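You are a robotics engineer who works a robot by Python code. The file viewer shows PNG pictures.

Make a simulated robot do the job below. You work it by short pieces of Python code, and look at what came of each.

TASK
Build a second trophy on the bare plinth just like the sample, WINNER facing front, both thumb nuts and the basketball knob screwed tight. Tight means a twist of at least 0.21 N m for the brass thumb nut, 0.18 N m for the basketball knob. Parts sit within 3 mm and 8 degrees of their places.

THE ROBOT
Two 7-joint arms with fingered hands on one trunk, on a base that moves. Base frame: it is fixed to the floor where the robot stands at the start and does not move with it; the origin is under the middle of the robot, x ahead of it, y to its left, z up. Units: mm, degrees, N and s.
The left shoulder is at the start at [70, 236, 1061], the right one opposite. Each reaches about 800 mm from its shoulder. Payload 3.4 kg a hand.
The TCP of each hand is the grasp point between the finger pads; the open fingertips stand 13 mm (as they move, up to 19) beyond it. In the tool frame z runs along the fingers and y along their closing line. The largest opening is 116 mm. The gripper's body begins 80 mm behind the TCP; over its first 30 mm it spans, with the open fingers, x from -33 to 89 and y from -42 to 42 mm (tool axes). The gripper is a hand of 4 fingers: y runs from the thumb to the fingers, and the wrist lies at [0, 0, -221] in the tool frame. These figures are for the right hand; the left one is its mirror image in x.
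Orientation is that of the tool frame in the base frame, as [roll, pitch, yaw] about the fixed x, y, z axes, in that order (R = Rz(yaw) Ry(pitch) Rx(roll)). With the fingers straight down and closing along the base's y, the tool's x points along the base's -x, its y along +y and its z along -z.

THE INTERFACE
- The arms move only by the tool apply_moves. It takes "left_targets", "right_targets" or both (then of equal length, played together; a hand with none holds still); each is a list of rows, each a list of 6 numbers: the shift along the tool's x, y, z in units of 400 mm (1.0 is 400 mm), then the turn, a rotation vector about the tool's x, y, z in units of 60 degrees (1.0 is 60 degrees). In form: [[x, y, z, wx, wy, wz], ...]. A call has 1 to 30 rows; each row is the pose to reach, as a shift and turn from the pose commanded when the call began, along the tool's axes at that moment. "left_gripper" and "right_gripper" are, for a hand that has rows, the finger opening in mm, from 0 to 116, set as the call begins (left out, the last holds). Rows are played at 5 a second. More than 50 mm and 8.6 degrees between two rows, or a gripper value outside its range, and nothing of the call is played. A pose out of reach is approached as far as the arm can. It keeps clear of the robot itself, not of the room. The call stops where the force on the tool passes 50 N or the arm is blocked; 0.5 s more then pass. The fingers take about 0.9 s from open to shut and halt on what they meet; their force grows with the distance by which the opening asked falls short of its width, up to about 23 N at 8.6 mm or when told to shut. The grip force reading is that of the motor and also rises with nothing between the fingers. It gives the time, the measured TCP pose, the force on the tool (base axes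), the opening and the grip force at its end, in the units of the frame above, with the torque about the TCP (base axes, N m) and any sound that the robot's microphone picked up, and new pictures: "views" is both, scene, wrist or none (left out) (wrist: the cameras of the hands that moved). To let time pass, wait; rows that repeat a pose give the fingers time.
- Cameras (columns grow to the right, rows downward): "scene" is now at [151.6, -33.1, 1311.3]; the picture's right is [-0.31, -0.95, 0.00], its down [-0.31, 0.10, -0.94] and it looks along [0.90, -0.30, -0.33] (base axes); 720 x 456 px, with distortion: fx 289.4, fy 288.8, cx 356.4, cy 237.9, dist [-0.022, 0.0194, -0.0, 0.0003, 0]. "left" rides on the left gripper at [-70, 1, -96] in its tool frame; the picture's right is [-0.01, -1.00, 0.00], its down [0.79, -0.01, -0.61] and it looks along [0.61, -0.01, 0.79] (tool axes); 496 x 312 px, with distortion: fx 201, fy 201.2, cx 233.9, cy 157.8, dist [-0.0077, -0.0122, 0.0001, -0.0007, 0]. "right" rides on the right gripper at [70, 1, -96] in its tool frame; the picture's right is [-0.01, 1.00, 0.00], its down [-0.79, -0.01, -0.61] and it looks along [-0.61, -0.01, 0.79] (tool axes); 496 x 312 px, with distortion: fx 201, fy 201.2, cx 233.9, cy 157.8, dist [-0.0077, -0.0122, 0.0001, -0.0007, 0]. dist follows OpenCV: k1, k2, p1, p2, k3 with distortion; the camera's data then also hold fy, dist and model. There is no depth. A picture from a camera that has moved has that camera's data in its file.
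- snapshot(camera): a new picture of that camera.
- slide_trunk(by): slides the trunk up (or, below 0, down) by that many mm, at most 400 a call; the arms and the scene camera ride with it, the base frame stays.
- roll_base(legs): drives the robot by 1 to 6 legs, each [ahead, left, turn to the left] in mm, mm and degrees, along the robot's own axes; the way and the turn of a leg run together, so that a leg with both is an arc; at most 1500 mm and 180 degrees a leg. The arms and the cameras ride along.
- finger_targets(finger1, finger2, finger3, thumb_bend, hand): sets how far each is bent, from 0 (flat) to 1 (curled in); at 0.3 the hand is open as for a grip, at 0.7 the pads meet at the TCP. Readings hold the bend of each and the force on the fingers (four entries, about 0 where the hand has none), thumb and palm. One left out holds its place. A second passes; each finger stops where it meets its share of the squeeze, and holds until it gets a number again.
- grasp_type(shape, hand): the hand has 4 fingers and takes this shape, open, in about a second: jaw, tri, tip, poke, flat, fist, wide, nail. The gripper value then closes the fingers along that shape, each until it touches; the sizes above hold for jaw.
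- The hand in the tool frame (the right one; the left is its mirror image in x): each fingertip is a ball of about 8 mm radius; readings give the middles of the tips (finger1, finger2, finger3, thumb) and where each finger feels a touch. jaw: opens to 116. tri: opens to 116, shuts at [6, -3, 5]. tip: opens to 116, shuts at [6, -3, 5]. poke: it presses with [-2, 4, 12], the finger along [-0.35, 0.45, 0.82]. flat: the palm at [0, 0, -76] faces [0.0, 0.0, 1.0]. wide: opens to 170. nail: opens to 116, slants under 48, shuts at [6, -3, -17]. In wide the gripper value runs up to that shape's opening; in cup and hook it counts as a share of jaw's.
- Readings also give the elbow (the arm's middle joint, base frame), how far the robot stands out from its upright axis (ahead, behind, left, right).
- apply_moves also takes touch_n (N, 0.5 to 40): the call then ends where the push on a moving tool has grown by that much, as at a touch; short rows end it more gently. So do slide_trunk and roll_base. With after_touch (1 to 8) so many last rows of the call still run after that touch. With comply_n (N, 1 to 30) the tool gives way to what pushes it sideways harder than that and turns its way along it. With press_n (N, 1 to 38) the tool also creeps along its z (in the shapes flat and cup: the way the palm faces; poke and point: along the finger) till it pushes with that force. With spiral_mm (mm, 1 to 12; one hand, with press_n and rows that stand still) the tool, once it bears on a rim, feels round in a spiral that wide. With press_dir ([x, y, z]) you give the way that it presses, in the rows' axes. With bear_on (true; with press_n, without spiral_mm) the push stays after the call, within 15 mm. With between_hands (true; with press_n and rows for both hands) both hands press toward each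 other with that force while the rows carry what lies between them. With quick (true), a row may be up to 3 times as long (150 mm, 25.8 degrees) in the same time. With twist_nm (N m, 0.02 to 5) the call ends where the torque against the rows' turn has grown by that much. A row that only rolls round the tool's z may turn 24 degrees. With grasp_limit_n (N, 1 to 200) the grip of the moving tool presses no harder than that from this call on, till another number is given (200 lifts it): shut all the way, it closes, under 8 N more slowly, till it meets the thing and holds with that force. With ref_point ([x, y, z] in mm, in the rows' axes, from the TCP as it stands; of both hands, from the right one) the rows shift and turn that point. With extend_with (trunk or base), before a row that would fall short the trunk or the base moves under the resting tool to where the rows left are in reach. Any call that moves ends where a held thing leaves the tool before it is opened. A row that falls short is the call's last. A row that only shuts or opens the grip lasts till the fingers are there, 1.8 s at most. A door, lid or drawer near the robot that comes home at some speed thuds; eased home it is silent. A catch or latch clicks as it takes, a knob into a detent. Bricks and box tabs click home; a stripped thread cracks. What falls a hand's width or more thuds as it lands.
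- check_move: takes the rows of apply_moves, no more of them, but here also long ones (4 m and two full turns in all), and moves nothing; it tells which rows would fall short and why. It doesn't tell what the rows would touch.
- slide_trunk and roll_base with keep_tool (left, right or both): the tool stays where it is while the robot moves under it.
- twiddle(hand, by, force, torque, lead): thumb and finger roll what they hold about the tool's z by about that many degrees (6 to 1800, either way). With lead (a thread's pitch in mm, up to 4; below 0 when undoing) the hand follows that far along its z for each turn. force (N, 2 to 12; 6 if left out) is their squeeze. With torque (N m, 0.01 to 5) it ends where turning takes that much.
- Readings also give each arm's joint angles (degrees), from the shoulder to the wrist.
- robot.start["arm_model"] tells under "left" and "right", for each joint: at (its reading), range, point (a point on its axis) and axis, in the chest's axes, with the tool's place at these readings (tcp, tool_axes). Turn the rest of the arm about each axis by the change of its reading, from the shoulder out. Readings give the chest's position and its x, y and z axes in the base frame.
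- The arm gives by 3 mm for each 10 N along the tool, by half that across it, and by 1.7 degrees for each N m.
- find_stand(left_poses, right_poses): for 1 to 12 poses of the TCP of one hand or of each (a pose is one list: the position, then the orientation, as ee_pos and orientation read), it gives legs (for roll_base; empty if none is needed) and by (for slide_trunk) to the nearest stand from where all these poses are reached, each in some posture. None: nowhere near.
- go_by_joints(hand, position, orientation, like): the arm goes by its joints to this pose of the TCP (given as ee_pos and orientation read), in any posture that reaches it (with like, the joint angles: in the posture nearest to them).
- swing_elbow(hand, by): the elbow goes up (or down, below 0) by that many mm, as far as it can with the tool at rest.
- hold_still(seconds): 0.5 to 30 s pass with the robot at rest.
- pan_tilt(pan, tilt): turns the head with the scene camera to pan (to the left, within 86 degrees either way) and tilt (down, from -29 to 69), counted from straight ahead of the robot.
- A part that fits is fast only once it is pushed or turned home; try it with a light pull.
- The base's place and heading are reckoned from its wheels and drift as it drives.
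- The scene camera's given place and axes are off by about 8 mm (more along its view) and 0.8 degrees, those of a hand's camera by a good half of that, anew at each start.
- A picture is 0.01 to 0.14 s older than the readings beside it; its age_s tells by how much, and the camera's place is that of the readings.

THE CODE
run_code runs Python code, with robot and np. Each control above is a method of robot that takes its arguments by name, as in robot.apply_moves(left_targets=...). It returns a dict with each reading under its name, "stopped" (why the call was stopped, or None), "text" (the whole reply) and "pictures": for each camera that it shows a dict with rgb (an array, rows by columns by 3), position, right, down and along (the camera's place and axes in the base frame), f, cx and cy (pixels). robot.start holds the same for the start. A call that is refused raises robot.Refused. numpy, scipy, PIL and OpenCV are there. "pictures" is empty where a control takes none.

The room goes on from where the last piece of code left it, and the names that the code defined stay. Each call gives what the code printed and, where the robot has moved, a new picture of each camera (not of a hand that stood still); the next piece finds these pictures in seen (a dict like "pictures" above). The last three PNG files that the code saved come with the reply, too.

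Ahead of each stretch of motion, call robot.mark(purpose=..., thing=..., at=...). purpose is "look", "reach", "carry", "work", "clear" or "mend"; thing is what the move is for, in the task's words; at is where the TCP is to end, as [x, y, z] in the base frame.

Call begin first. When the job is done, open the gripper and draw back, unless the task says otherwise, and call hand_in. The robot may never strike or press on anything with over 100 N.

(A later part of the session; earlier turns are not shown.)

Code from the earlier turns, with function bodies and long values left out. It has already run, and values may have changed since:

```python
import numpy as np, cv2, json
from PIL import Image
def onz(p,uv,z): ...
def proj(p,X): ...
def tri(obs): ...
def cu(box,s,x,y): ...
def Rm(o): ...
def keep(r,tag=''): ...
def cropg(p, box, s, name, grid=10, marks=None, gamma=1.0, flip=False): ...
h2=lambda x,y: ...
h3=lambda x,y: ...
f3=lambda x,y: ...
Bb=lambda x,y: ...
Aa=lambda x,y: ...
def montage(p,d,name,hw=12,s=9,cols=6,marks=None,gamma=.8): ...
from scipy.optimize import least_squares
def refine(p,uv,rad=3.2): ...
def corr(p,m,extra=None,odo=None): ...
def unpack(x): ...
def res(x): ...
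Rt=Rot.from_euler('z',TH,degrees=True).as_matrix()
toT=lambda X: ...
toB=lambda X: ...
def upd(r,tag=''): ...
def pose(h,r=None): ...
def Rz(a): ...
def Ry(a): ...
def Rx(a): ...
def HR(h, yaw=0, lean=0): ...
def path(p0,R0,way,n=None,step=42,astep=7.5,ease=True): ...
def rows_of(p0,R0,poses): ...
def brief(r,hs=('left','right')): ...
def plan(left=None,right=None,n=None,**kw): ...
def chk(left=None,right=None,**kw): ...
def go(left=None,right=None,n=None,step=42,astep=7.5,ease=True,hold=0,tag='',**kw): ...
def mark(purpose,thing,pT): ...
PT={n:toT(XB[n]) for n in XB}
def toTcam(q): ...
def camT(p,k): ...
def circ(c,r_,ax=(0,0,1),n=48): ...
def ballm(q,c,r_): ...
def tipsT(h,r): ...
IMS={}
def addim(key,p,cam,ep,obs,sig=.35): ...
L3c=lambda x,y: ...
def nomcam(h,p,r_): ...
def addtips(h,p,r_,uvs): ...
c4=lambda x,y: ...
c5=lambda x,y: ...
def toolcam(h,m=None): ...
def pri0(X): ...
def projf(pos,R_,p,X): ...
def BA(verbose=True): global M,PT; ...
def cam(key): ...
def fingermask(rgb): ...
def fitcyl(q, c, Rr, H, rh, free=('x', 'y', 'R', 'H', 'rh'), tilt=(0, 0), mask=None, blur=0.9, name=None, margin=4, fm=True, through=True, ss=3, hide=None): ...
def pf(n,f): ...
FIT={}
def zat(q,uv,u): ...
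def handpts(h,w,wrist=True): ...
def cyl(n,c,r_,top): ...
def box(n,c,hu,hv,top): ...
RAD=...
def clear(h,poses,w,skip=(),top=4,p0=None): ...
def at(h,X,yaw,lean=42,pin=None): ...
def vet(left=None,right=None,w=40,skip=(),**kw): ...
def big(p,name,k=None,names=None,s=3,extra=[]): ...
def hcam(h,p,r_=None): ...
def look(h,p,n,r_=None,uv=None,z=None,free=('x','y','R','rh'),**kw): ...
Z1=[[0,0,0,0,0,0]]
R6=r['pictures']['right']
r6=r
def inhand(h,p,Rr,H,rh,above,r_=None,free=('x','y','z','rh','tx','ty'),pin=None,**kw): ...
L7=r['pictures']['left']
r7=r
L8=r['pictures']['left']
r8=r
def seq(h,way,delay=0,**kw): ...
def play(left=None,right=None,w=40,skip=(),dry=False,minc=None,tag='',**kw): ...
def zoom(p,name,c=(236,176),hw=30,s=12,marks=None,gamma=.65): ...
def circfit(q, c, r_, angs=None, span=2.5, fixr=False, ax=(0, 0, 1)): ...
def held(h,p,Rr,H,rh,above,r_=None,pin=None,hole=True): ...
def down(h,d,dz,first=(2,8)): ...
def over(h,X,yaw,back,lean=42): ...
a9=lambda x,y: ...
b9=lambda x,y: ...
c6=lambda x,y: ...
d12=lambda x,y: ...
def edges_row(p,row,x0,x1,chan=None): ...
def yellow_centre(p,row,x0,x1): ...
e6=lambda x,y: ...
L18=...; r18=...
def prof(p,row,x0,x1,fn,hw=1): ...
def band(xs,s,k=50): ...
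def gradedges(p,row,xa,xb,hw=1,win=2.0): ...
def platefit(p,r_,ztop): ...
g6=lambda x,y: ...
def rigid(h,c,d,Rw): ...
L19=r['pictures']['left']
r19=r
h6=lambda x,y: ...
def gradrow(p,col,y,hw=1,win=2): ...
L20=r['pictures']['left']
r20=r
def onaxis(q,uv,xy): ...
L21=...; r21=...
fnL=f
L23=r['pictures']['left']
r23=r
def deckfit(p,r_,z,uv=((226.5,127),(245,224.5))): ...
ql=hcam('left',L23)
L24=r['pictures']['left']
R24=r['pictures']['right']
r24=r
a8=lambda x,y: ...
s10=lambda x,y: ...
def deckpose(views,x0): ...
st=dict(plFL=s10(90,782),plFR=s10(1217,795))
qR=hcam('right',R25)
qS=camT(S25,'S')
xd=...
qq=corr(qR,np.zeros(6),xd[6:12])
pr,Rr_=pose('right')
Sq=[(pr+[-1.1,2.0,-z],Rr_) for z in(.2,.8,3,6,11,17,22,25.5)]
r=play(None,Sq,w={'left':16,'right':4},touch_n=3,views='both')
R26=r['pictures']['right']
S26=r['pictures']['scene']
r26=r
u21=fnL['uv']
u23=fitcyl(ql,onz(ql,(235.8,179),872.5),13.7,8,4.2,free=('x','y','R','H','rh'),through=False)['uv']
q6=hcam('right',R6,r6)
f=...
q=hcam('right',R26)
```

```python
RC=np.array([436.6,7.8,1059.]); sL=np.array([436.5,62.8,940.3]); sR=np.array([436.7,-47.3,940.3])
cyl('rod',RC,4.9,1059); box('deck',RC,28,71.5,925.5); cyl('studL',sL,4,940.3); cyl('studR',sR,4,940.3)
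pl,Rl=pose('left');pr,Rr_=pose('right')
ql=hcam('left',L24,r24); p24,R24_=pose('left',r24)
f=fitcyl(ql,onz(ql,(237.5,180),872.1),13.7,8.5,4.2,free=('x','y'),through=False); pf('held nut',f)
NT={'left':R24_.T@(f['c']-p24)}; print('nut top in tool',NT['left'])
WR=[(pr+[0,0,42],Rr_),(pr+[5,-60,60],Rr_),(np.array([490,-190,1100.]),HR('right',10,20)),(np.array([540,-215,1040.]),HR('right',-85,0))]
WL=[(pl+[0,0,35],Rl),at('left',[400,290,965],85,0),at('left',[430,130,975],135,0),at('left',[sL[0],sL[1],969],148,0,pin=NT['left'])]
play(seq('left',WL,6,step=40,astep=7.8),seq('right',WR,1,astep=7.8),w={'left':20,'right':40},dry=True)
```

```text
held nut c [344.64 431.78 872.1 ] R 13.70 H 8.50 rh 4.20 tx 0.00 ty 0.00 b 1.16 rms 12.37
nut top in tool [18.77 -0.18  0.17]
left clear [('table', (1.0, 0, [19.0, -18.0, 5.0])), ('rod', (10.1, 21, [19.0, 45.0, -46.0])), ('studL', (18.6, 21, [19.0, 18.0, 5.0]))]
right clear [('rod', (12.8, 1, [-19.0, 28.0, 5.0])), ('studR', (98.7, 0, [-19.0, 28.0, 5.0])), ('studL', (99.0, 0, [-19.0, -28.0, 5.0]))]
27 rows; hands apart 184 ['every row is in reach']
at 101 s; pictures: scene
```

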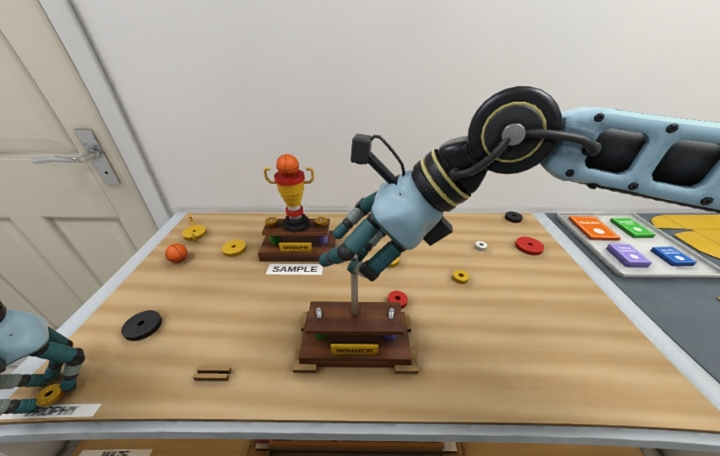

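```python
WL[-1]=at('left',[sL[0],sL[1]+1,969],146,0,pin=NT['left'])
mark('carry','brass thumb nut',WL[-1][0])
r=play(seq('left',WL,6,step=40,astep=7.8),seq('right',WR,1,astep=7.8),w={'left':20,'right':40},right_gripper=42,views='both')
L27=r['pictures']['left'];R27=r['pictures']['right'];S27=r['pictures']['scene'];r27=r
ql=hcam('left',L27); pl,Rl=pose('left'); print('nut top',pl+Rl@NT['left'])
zoom(L27,'a.png',(236,165),45,10,marks=[proj(ql,circ(sL,3))],gamma=.6); cropg(S27,(260,220,420,370),6,'b.png',gamma=.7)
```

```text
left clear [('table', (1.0, 0, [19.0, -18.0, 5.0])), ('rod', (12.3, 26, [19.0, 45.0, -46.0])), ('studL', (18.5, 21, [19.0, 18.0, 5.0]))]
right clear [('rod', (12.8, 1, [-19.0, 28.0, 5.0])), ('studR', (98.7, 0, [-19.0, 28.0, 5.0])), ('studL', (99.0, 0, [-19.0, -28.0, 5.0]))]
27 rows; hands apart 186 ['every row is in reach']
t 108.8 stopped: None
  left T [420.63  74.49 969.1 ] z [0.001, -0.001, -1.0] w 5.1 gf 23.3 F [-0.55  0.32  0.6 ] Tq [ 0.03  0.04 -0.04] ff [0.0, 19.6, 19.5, 0.0, 0.0, 0.1]
   tips [[-19.1, 4.4, 4.2], [18.8, 15.9, 3.1], [19.7, -15.6, 2.9], [-19.8, -1.8, 2.4]] q [131.0, 27.9, -112.8, 103.5, -55.7, 81.6, 121.9]
  right T [ 539.44 -217.23 1038.5 ] z [-0.003, -0.0, -1.0] w 42.0 gf 0.0 F [ 0.05 -0.41  0.3 ] Tq [ 0.   -0.01  0.02] ff [0.1, 0.0, 0.0, 0.0, 0.0, 0.0]
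   tips [[19.4, 28.6, 3.5], [-19.0, 28.7, 4.6], [-19.1, -28.7, 6.0], [18.9, -28.7, 4.8]] q [133.5, 28.8, -125.5, 69.5, -51.8, 94.1, 25.0]
   ["left joints allow a turn about the tool's z of: [300.0, -70.0]", "right joints allow a turn about the tool's z of: [150.0, -200.0]"]
nut top [436.32  64.18 968.96]
at 109 s; pictures: scene, right, left, a.png, b.png
```

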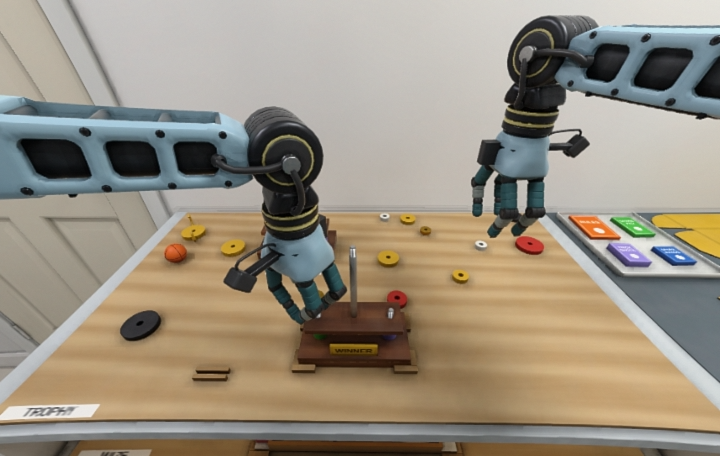

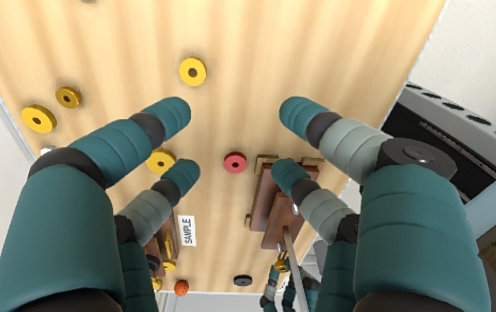

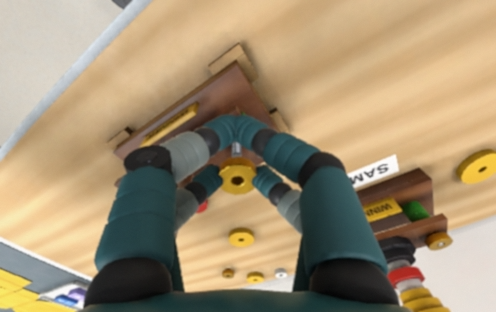

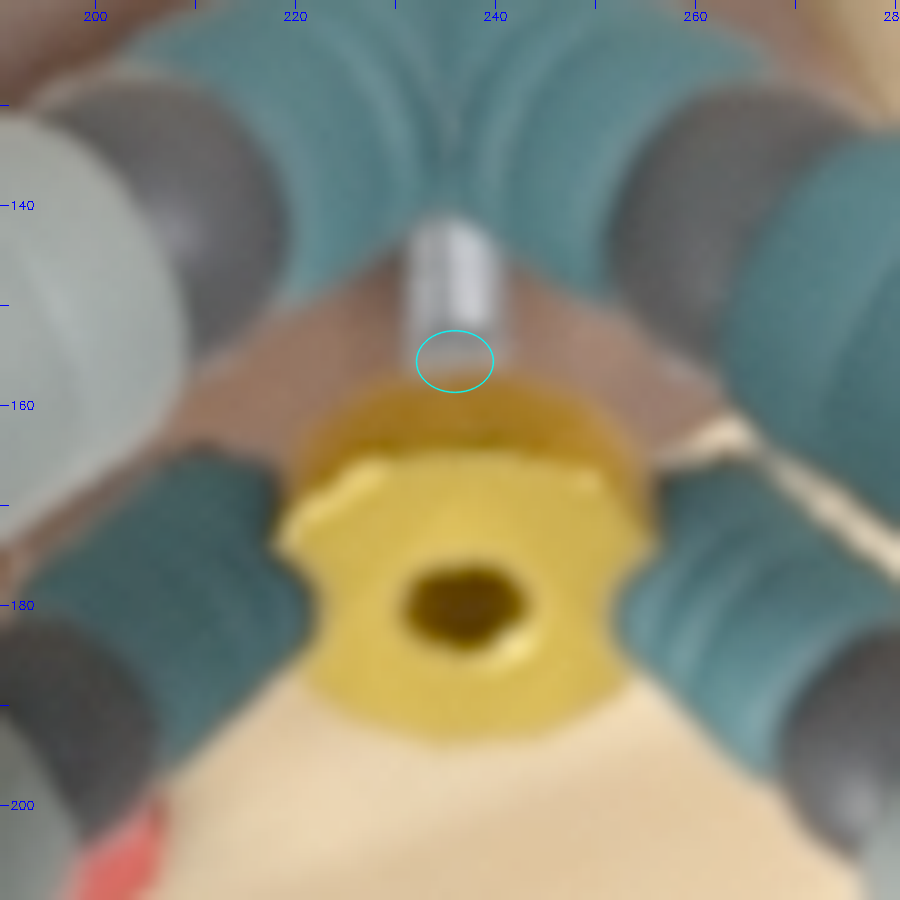

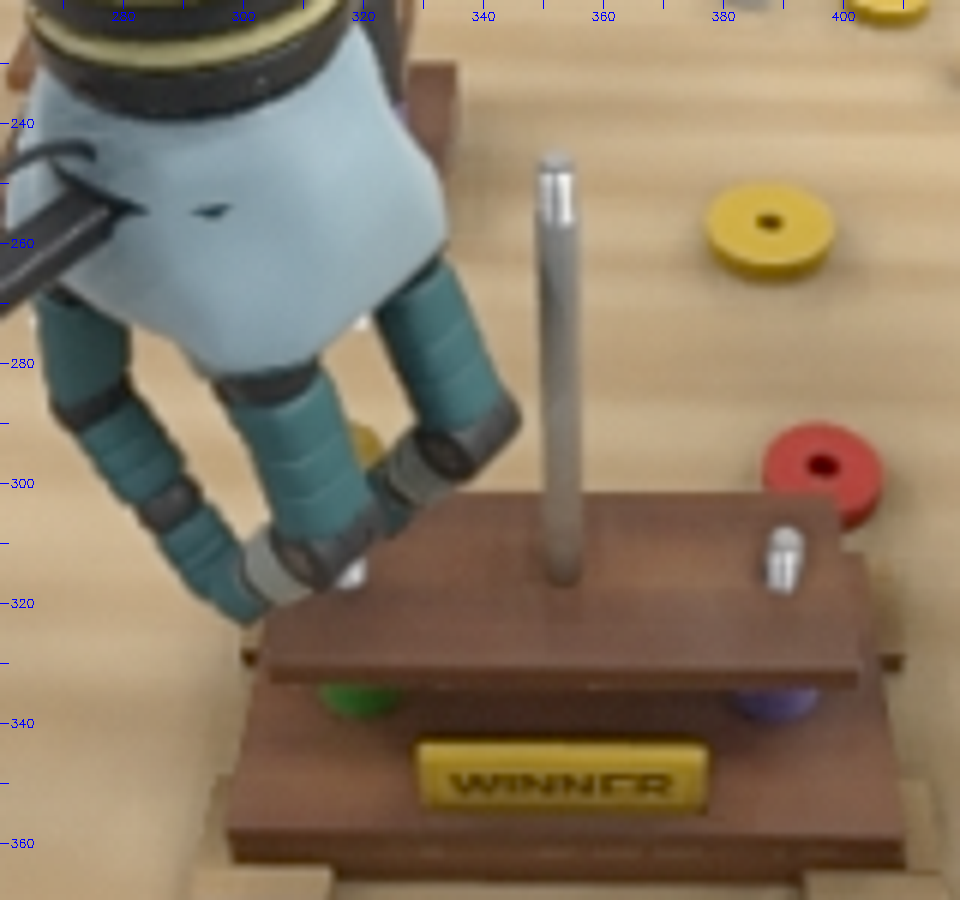

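```python
qr=hcam('right',R27)
cropg(R27,(260,235,305,290),16,'a.png',marks=[proj(qr,circ(sL,3)),proj(qr,circ(pl+Rl@NT['left'],13.7))],gamma=.6)
cropg(L27,(100,35,300,175),7,'b.png',marks=[proj(ql,PT[n]) for n in('plFL','plFR','plBL')]+[proj(ql,[RC[0]+a,RC[1]+b,925.3]) for a,b in((-28,71.5),(28,71.5),(-28,-71.5))],gamma=.6)
cropg(L27,(220,135,252,167),26,'c.png',gamma=.8)
```

```text
at 109 s; pictures: a.png, b.png, c.png
```

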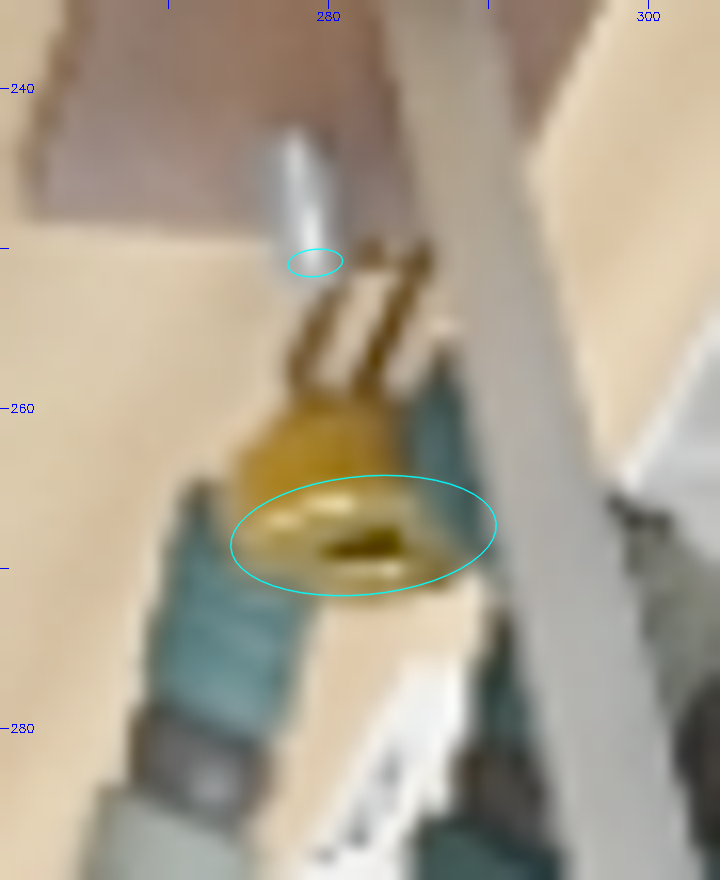

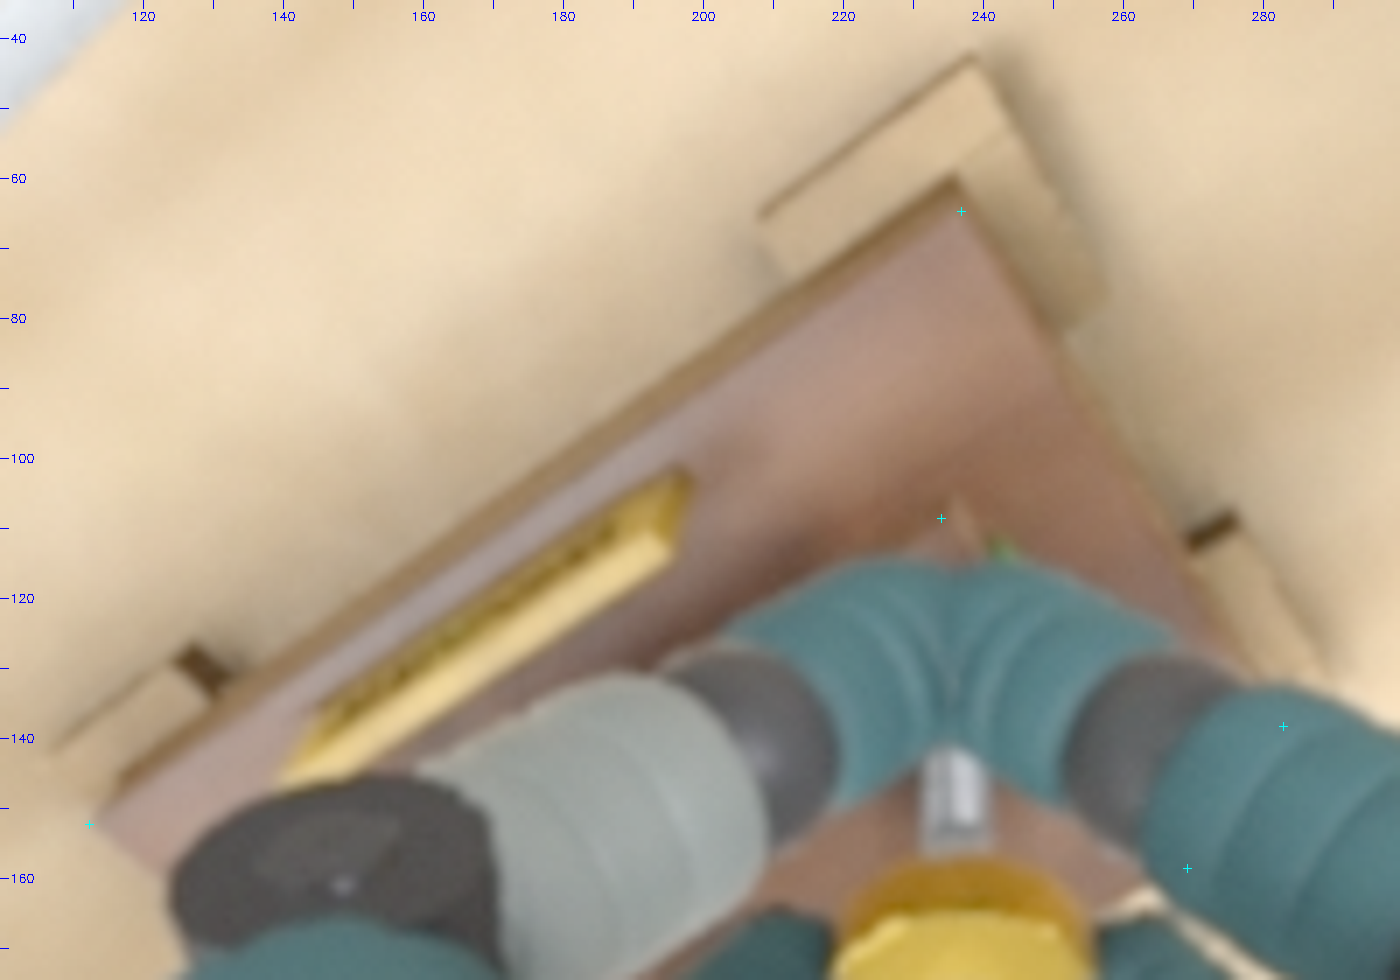

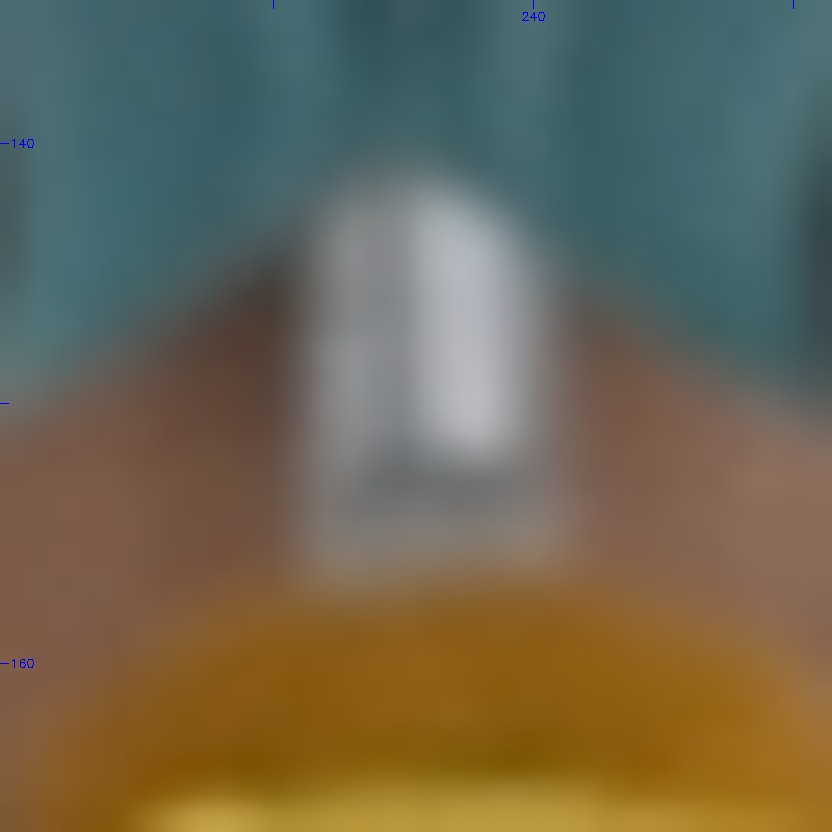

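```python
obs=[]
for p,r_,u in((L18,r18,(103,81)),(L19,r19,(117,71)),(L20,r20,cu((80,10),8,168,617)),(L8,r8,(455,121)),(L7,r7,(398,135))):
    q=hcam('left',p,r_); c,rr,e=circfit(q,onz(q,u,941),3,span=.8 if p in(L18,L19,L20) else .6) if False else (onz(q,u,941),3,0)
    obs.append((q,u)); print(onaxis(q,u,sR),q['position'])
tiles=[]
for q,u in obs:
    mk=[proj(q,circ([sR[0],sR[1],940.3],3)),proj(q,circ([sR[0],sR[1],938.8],4)),proj(q,circ([sR[0],sR[1],916.7],12))]
    tiles.append(zoom(q,None,(int(u[0])+(8 if u[0]<200 else -8),int(u[1])-(5 if u[0]<200 else 0)),30,7,marks=mk,gamma=.9))
tiles.append(tiles[0]*0)
Image.fromarray(np.vstack([np.hstack(tiles[:3]),np.hstack(tiles[3:])])).save('a.png')
```

```text
[436.78 -47.48 939.73] [ 388.28  -69.39 1013.87]
[436.21 -46.23 942.83] [ 401.18  -62.27 1003.75]
[435.78 -45.41 939.69] [398.88 -63.45 993.41]
[435.55 -47.28 941.61] [ 437.32   62.68 1034.18]
[436.82 -47.3  940.4 ] [ 438.15   64.38 1070.68]
at 109 s; pictures: a.png
```

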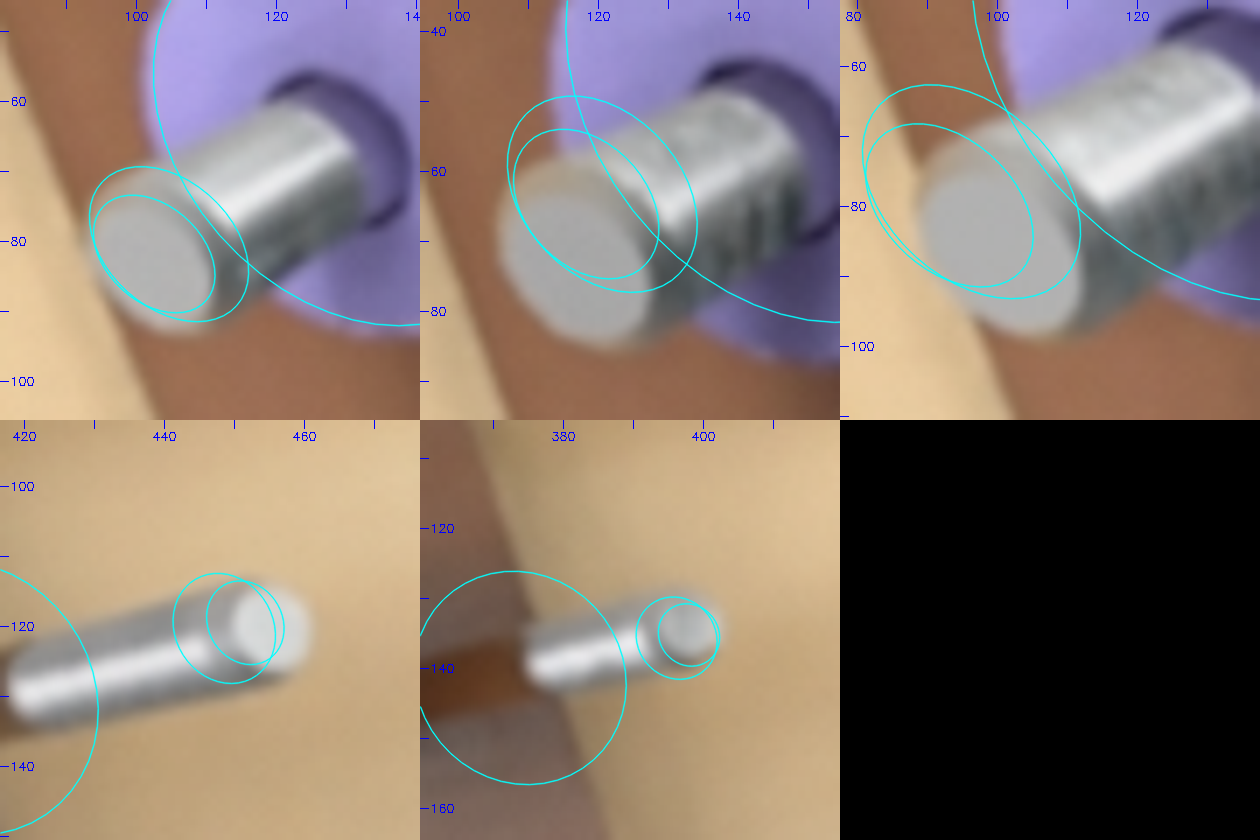

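```python
Image.fromarray(np.hstack([zoom(L8,None,u,14,11,gamma=.8) for u in((394,78),(427,186),(213,246),(455,121))])).save('a.png')
Image.fromarray(np.hstack([zoom(L7,None,u,14,11,gamma=.8) for u in((364,96),(393,185),(218,231),(398,135))])).save('b.png')
```

```text
at 109 s; pictures: a.png, b.png
```

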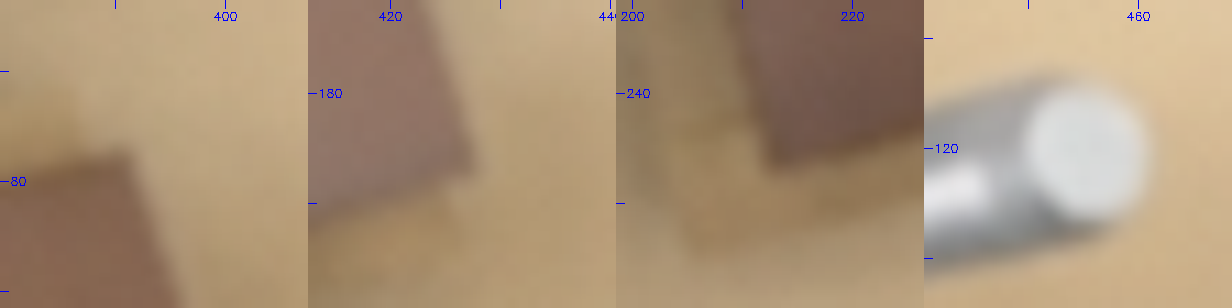

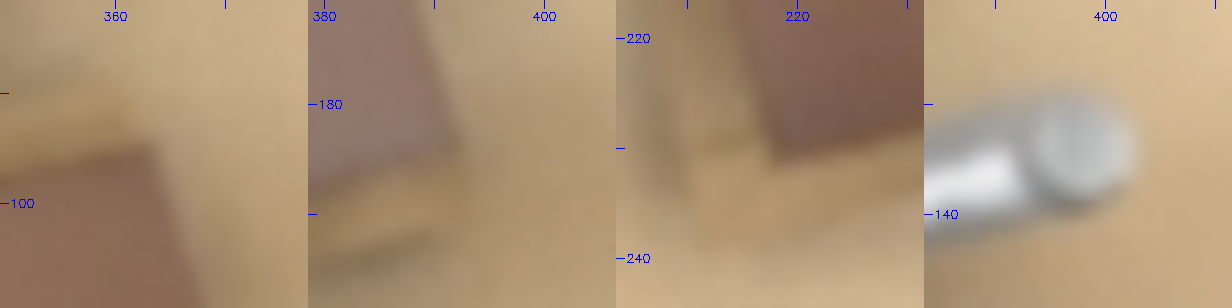

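```python
def zz(u,i,x,y,hw=14,s=11): return cu((u[0]-hw,u[1]-hw),s,x-i*2*hw*s,y)
V8=dict(plBR=zz((394,78),0,131,149),plFR=zz((427,186),1,477,174),plFL=zz((213,246),2,769,176),studR=zz((455,121),3,1087,154),studL=cu((207,145),12,371,417))
V7=dict(plBR=zz((364,96),0,153,143),plFR=zz((393,185),1,466,148),plFL=zz((218,231),2,772,168),studR=zz((398,135),3,1084,147),studL=cu((207,145),12,377,382))
b7=lambda x,y:cu((100,35),7,x,y)
V27=dict(plFL=b7(962,209),plFR=b7(94,822))
V26=dict(studL=cu((185,100),6,253,146),studR=cu((185,100),6,381,771),plFL=cu((185,100),6,50,129),plBL=cu((185,100),6,430,53),plFR=cu((185,100),6,192,879),plBR=cu((185,100),6,592,798))
C0=np.array([436.8,7.8,880.7])
def PM(x): 
    hu,hv,hs,zs=x; return dict(plFL=C0+[-hu,hv,0],plFR=C0+[-hu,-hv,0],plBL=C0+[hu,hv,0],plBR=C0+[hu,-hv,0],studL=C0+[0,hs,zs],studR=C0+[0,-hs,zs])
VV=[(hcam('left',L8,r8),V8),(hcam('left',L7,r7),V7),(hcam('right',R26,r26),V26),(cam('S2'),{k:IMS['S2']['obs'][k] for k in V26}),(cam('R2'),{k:IMS['R2']['obs'][k] for k in V26})]
def rs(x):
    P=PM(x[:4]); out=[[(x[1]-85)/.3]]
    for i,(q,o) in enumerate(VV):
        e=x[4+6*i:10+6*i]; qq=corr(q,np.zeros(6),e); out.append(e/[1.2,1.2,1.2,.2,.2,.25])
        out+=[(proj(qq,P[n])[0]-u)/.3 for n,u in o.items()]
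    return np.concatenate(out)
s=least_squares(rs,np.r_[45,85,55,60,np.zeros(6*len(VV))],loss='soft_l1'); print(s.x[:4],np.sqrt(np.diag(np.linalg.inv(s.jac.T@s.jac)))[:4],np.sqrt(np.mean(s.fun**2))); print(s.x[4:].reshape(-1,6))
PMx=PM(s.x[:4]); zs=PMx['studL'][2]
ql=hcam('left',L27,r27)
for n,u in V27.items(): print(n,proj(ql,PMx[n])[0],u)
a=onz(ql,(236.0,152.3),zs-1.8); fw=Rl[:,0]*[1,1,0]; print('stud from shank end',a+4*fw,'nut',pl+Rl@NT['left'])
f=fitcyl(ql,pl+Rl@NT['left'],13.7,8.5,4.2,free=('x','y'),through=False); pf('nut',f); print(Rl.T@(f['c']-pl))
```

```text
[44.86 85.03 55.19 58.9 ] [0.14 0.17 0.18 0.31] 0.6266003253501478
[[ 1.69  1.2  -1.35 -0.07  0.24 -0.11]
 [-0.26  0.35 -0.51  0.05  0.11 -0.16]
 [ 0.5  -0.15  0.   -0.07  0.    0.29]
 [-0.06  0.   -0.07  0.03  0.06  0.01]
 [ 0.11 -0.1   0.39 -0.04  0.1  -0.04]]
plFL [236.78  63.63] (237.0, 64.42857142857143)
plFR [112.47 152.16] (113.0, 152.0)
stud from shank end [438.61  61.37 937.8 ] nut [436.32  64.18 968.96]
nut c [436.02  63.84 968.96] R 13.70 H 8.50 rh 4.20 tx 0.00 ty 0.00 b 0.88 rms 9.08
[18.71  0.28  0.17]
at 109 s; pictures: none, as the robot has not moved
```

```python
sL=PMx['studL'];sR=PMx['studR']
pl,Rl=pose('left')
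Sq=[(pl+[1.2,-1.6,-z],Rl) for z in(2,6,10,12,13.5,15,16.5,18,19.5,21)]
mark('carry','brass thumb nut',Sq[5][0])
r=play(Sq,w={'left':20},skip=('studL',),touch_n=2.5,views='both')
L28=r['pictures']['left'];S28=r['pictures']['scene'];r28=r; R28=robot.snapshot(camera='right')['pictures']['right']
zoom(L28,'a.png',(236,165),45,9,gamma=.6); cropg(R28,(260,235,305,290),16,'b.png',gamma=.6)
```

```text
left clear [('deck', (9.3, 9, [19.0, -18.0, 5.0])), ('rod', (10.7, 0, [19.0, 45.0, -46.0])), ('stackL', (18.4, 9, [19.0, 18.0, 5.0]))]
10 rows; hands apart 206 ['every row is in reach']
t 111.2 stopped: None
  left T [421.97  73.5  948.4 ] z [0.001, -0.001, -1.0] w 5.1 gf 23.2 F [-0.88 -1.62  1.2 ] Tq [-0.04  0.01  0.  ] ff [0.0, 20.4, 18.9, 0.1, 0.0, 0.0]
   tips [[-19.1, 4.4, 4.2], [18.8, 15.9, 3.1], [19.7, -15.6, 2.9], [-19.8, -1.8, 2.4]] q [129.3, 27.8, -114.1, 104.8, -57.7, 79.0, 122.6]
   ["left joints allow a turn about the tool's z of: [300.0, -70.0]"]
at 111 s; pictures: scene, left, a.png, b.png
```

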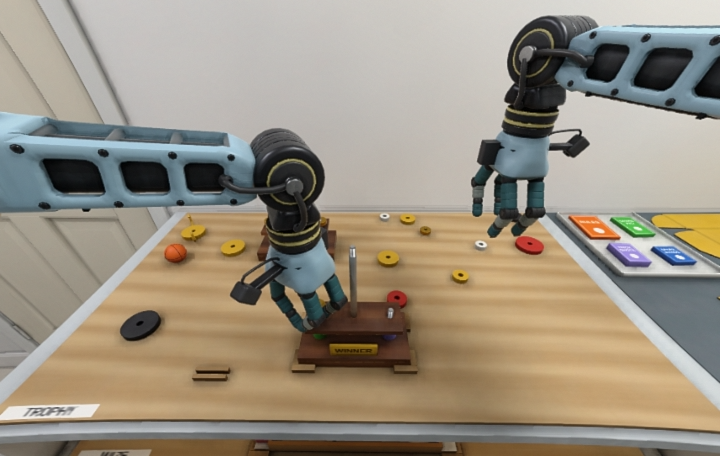

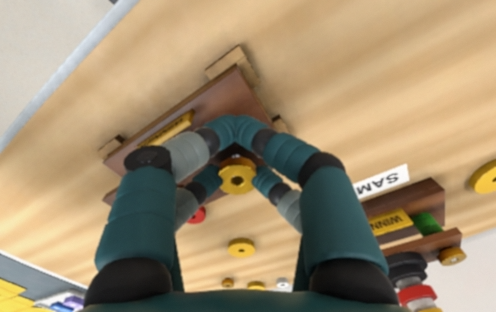

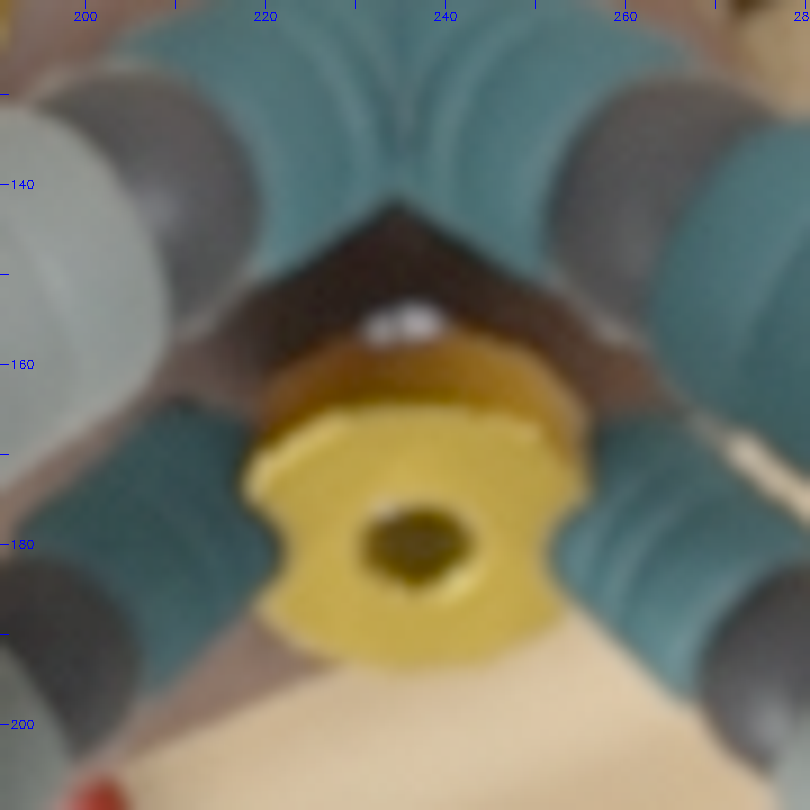

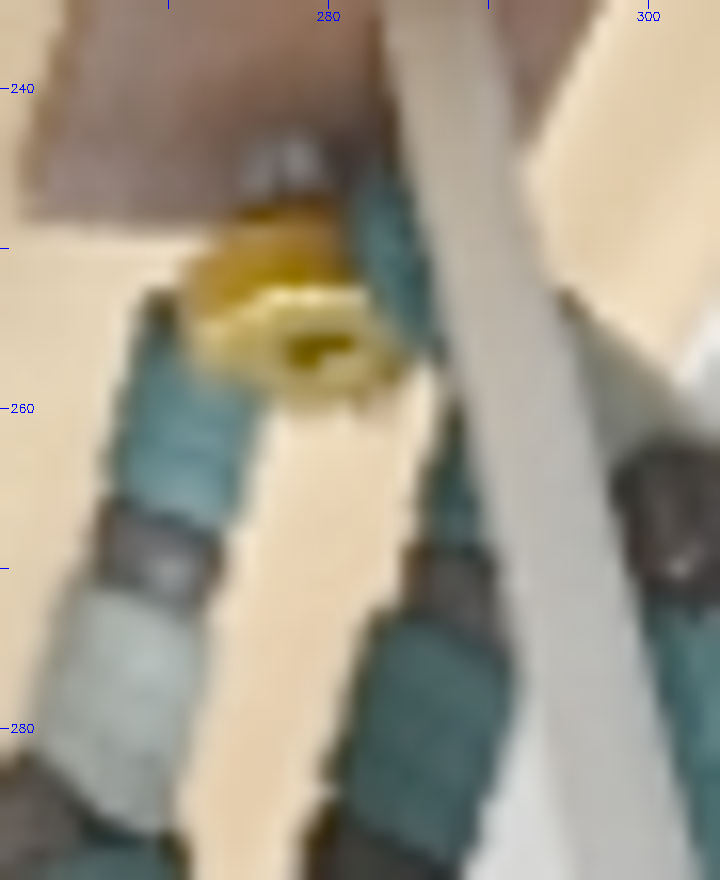

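```python
def yaw_of(h,r_=None):
    R_=pose(h,r_)[1]; d=R_[:,0]*(-1 if h=='left' else 1); return np.degrees(np.arctan2(d[1],d[0]))
REF={'left':[18.7,0.2,0.],'right':[-18.7,0,0.]}
def turnrows(ang,dz=0,step=23.5,first=None):
    n=int(np.ceil(abs(ang)/step)); return [[0,0,float(dz*i/n/400),0,0,float(ang*i/n/60)] for i in range(1,n+1)]
def sbrief(r,h):
    p,R_=pose(h,r); c=p+R_@REF[h]
    ex=[l for l in r['text'].split('\n') if not l.startswith(('left_','right_','time_s','trunk travel','robot x','stands out','chest','head pan','left joints','right joints'))]
    F=np.array(r[h+'_wrist_force'])@Rt; Tq=np.array(r[h+'_ft_torque'])@Rt; Ta=Tq+np.cross((p-c)/1000,F)
    print('t %.1f yaw %.1f axis'%(r['time_s'],yaw_of(h,r)),c,'F',F,'Taxis',Ta.round(3).tolist(),'tipsB',r[h+'_fingertips'][1][1:],r[h+'_fingertips'][2][1:],'ff',r[h+'_finger forces'][1:3],ex)
mark('work','brass thumb nut',pose('left')[0])
r=upd(robot.apply_moves(left_targets=turnrows(110,step=12),ref_point=REF['left'],press_n=4,twist_nm=.15,views='both')); sbrief(r,'left')
L29=r['pictures']['left'];r29=r; R29=robot.snapshot(camera='right')['pictures']['right']
zoom(L29,'a.png',(236,165),45,9,gamma=.6); cropg(R29,(260,235,305,290),16,'b.png',gamma=.6); cropg(r['pictures']['scene'],(260,220,420,370),6,'c.png',gamma=.7)
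```

```text
Traceback (most recent call last):
  File "code65", line 13, in <module>
    r=upd(robot.apply_moves(left_targets=turnrows(110,step=12),ref_point=REF['left'],press_n=4,twist_nm=.15,views='both')); sbrief(r,'left')
          ~~~~~~~~~~~~~~~~~^^^^^^^^^^^^^^^^^^^^^^^^^^^^^^^^^^^^^^^^^^^^^^^^^^^^^^^^^^^^^^^^^^^^^^^^^^^^^^^^^^^^^^^^^^^^^^
Refused: row 1 steps farther than a row can; nothing moved
at 111 s; pictures: scene
```

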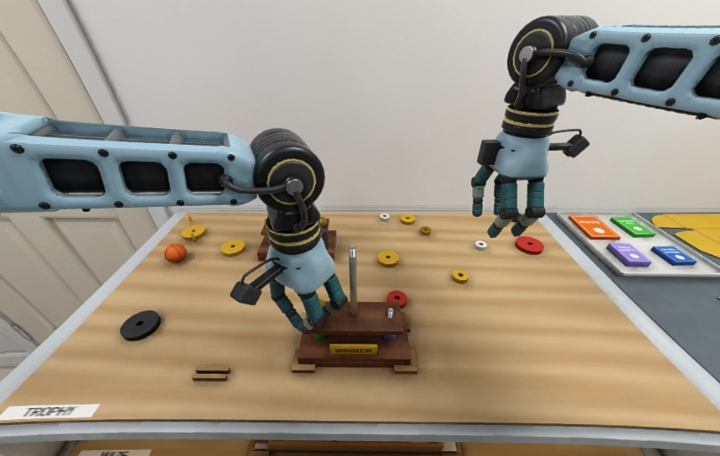

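```python
r=upd(robot.apply_moves(left_targets=turnrows(110,step=8.5),ref_point=REF['left'],press_n=4,twist_nm=.15,views='both')); sbrief(r,'left')
L29=r['pictures']['left'];r29=r; R29=robot.snapshot(camera='right')['pictures']['right']
zoom(L29,'a.png',(236,165),45,9,gamma=.6); cropg(R29,(260,235,305,290),16,'b.png',gamma=.6); cropg(r['pictures']['scene'],(260,220,420,370),6,'c.png',gamma=.7)
```

```text
t 114.5 yaw 36.1 axis [436.88  63.01 945.07] F [-1.13 -0.97  3.3 ] Taxis [-0.019, 0.036, 0.028] tipsB [15.9, 3.1] [-15.6, 2.9] ff [20.6, 20.7] []
at 115 s; pictures: scene, left, a.png, b.png, c.png
```

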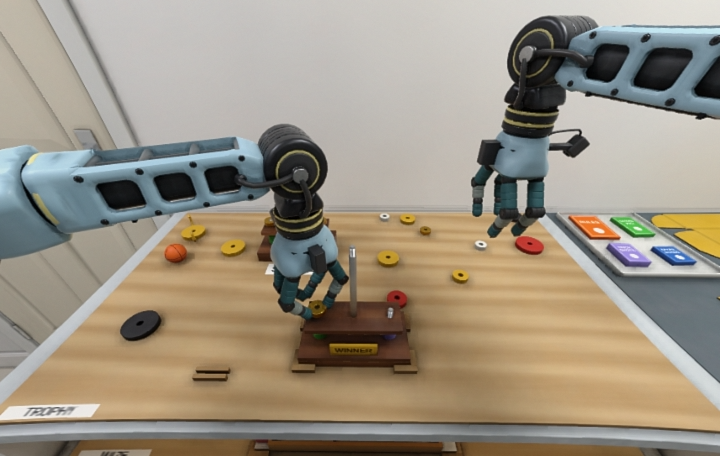

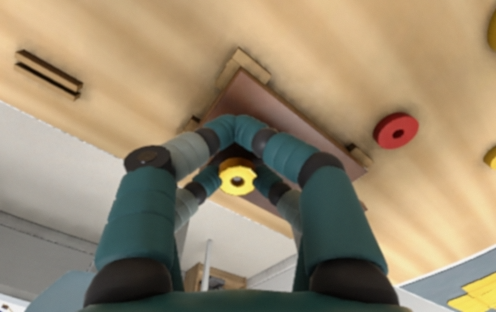

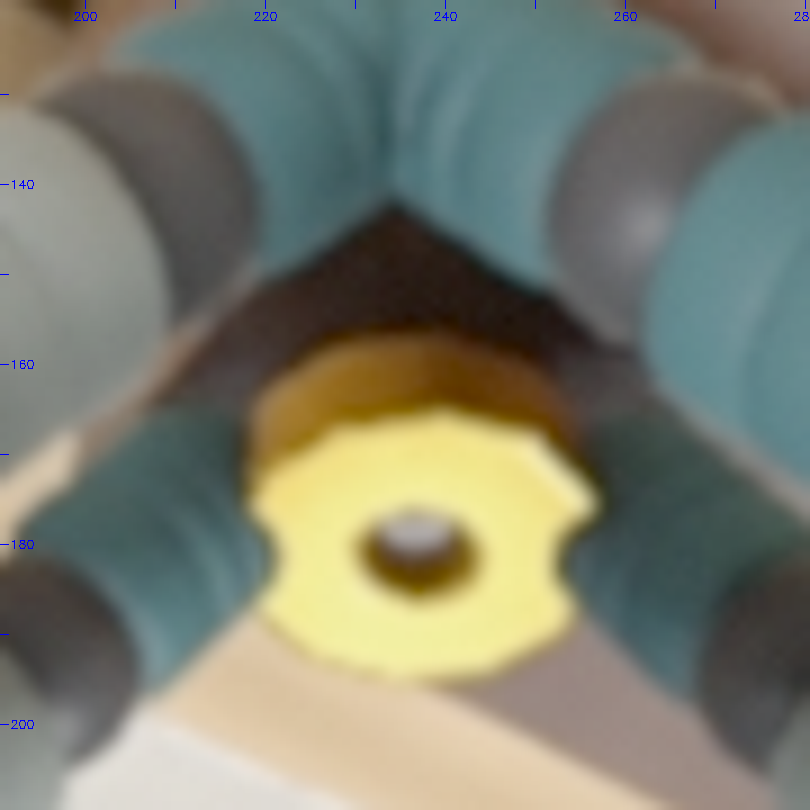

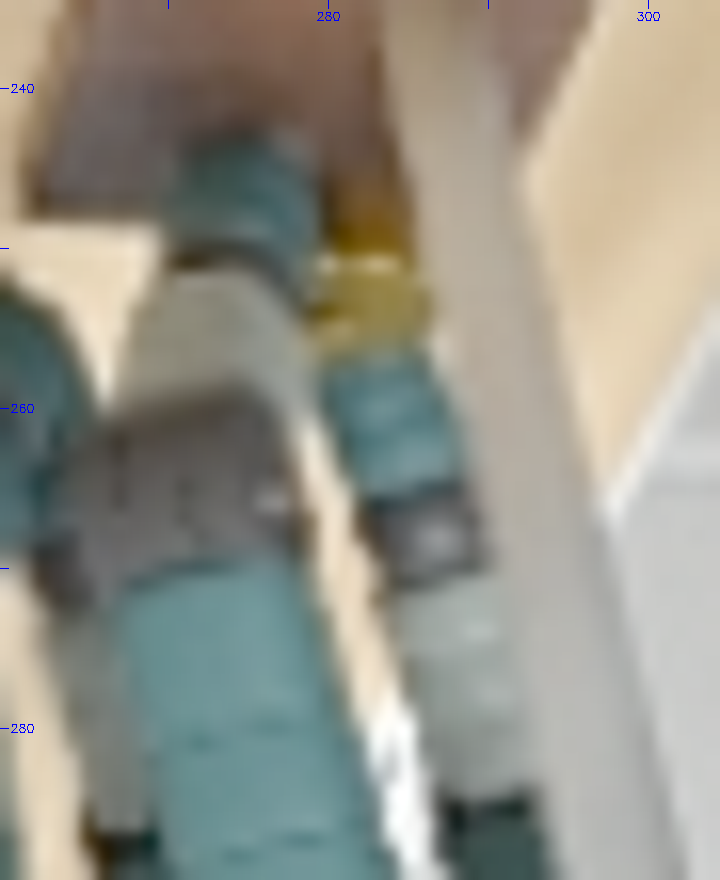

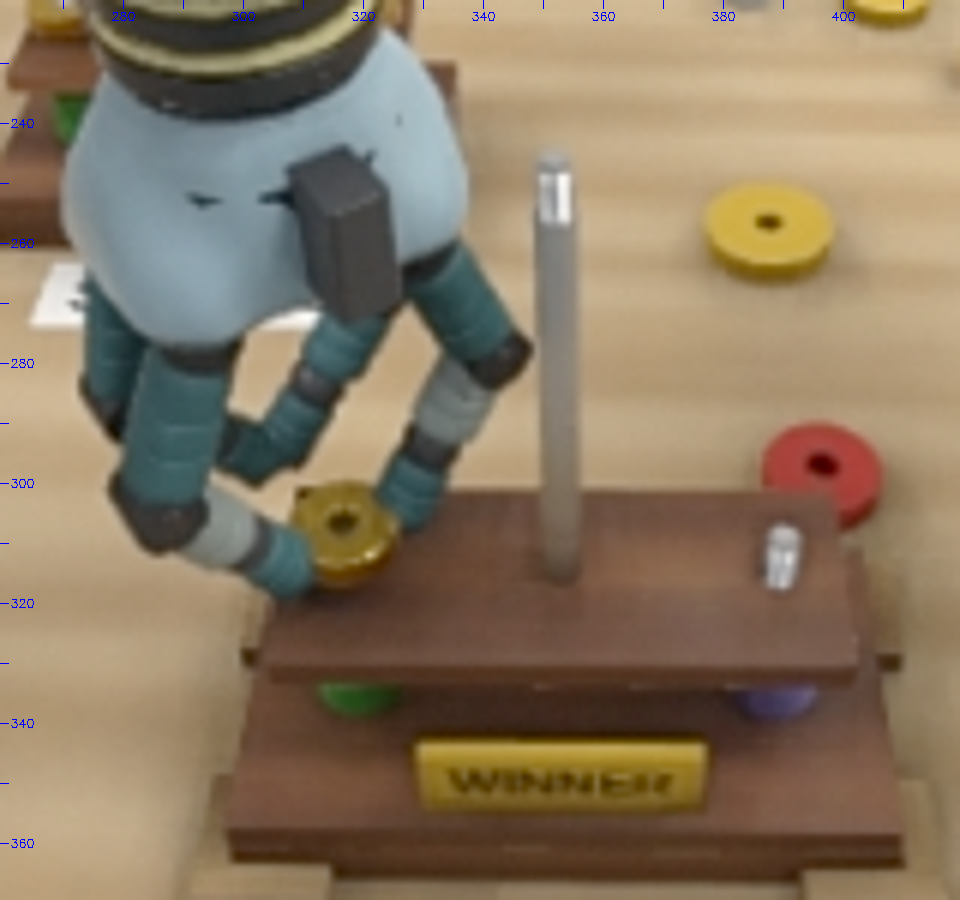

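```python
def nutgap(h,p,r_=None):
    # height of the nut's top, taking its hole to lie on the stud's axis
    q=hcam(h,p,r_); return q
r=upd(robot.apply_moves(left_targets=Z1+turnrows(-112,dz=-1.0,step=19),ref_point=REF['left'],quick=True,left_gripper=38,views='wrist')); sbrief(r,'left')
La=r['pictures']['left']
r=upd(robot.apply_moves(left_targets=Z1+turnrows(112,step=8.5),ref_point=REF['left'],left_gripper=0,grasp_limit_n=10,press_n=2.5,twist_nm=.13,views='both')); sbrief(r,'left')
Lb=r['pictures']['left'];Sb=r['pictures']['scene']
Image.fromarray(np.hstack([zoom(p,None,(236,175),28,8,gamma=.7) for p in(L29,La,Lb)])).save('a.png')
Image.fromarray(np.hstack([zoom(p,None,(318,308),18,12,gamma=.7) for p in(r29['pictures']['scene'],Sb)])).save('b.png')
```

```text
t 117.2 yaw 148.3 axis [437.48  64.24 944.9 ] F [0.45 0.49 0.3 ] Taxis [0.02, 0.043, 0.008] tipsB [27.0, 4.0] [-27.4, 5.3] ff [0.0, 0.1] []
t 122.3 yaw 36.2 axis [438.69  63.35 941.36] F [-0.1  -2.82  4.  ] Taxis [-0.04, -0.039, 0.088] tipsB [19.1, 3.6] [-17.7, 3.8] ff [7.2, 9.7] []
at 122 s; pictures: scene, left, a.png, b.png
```

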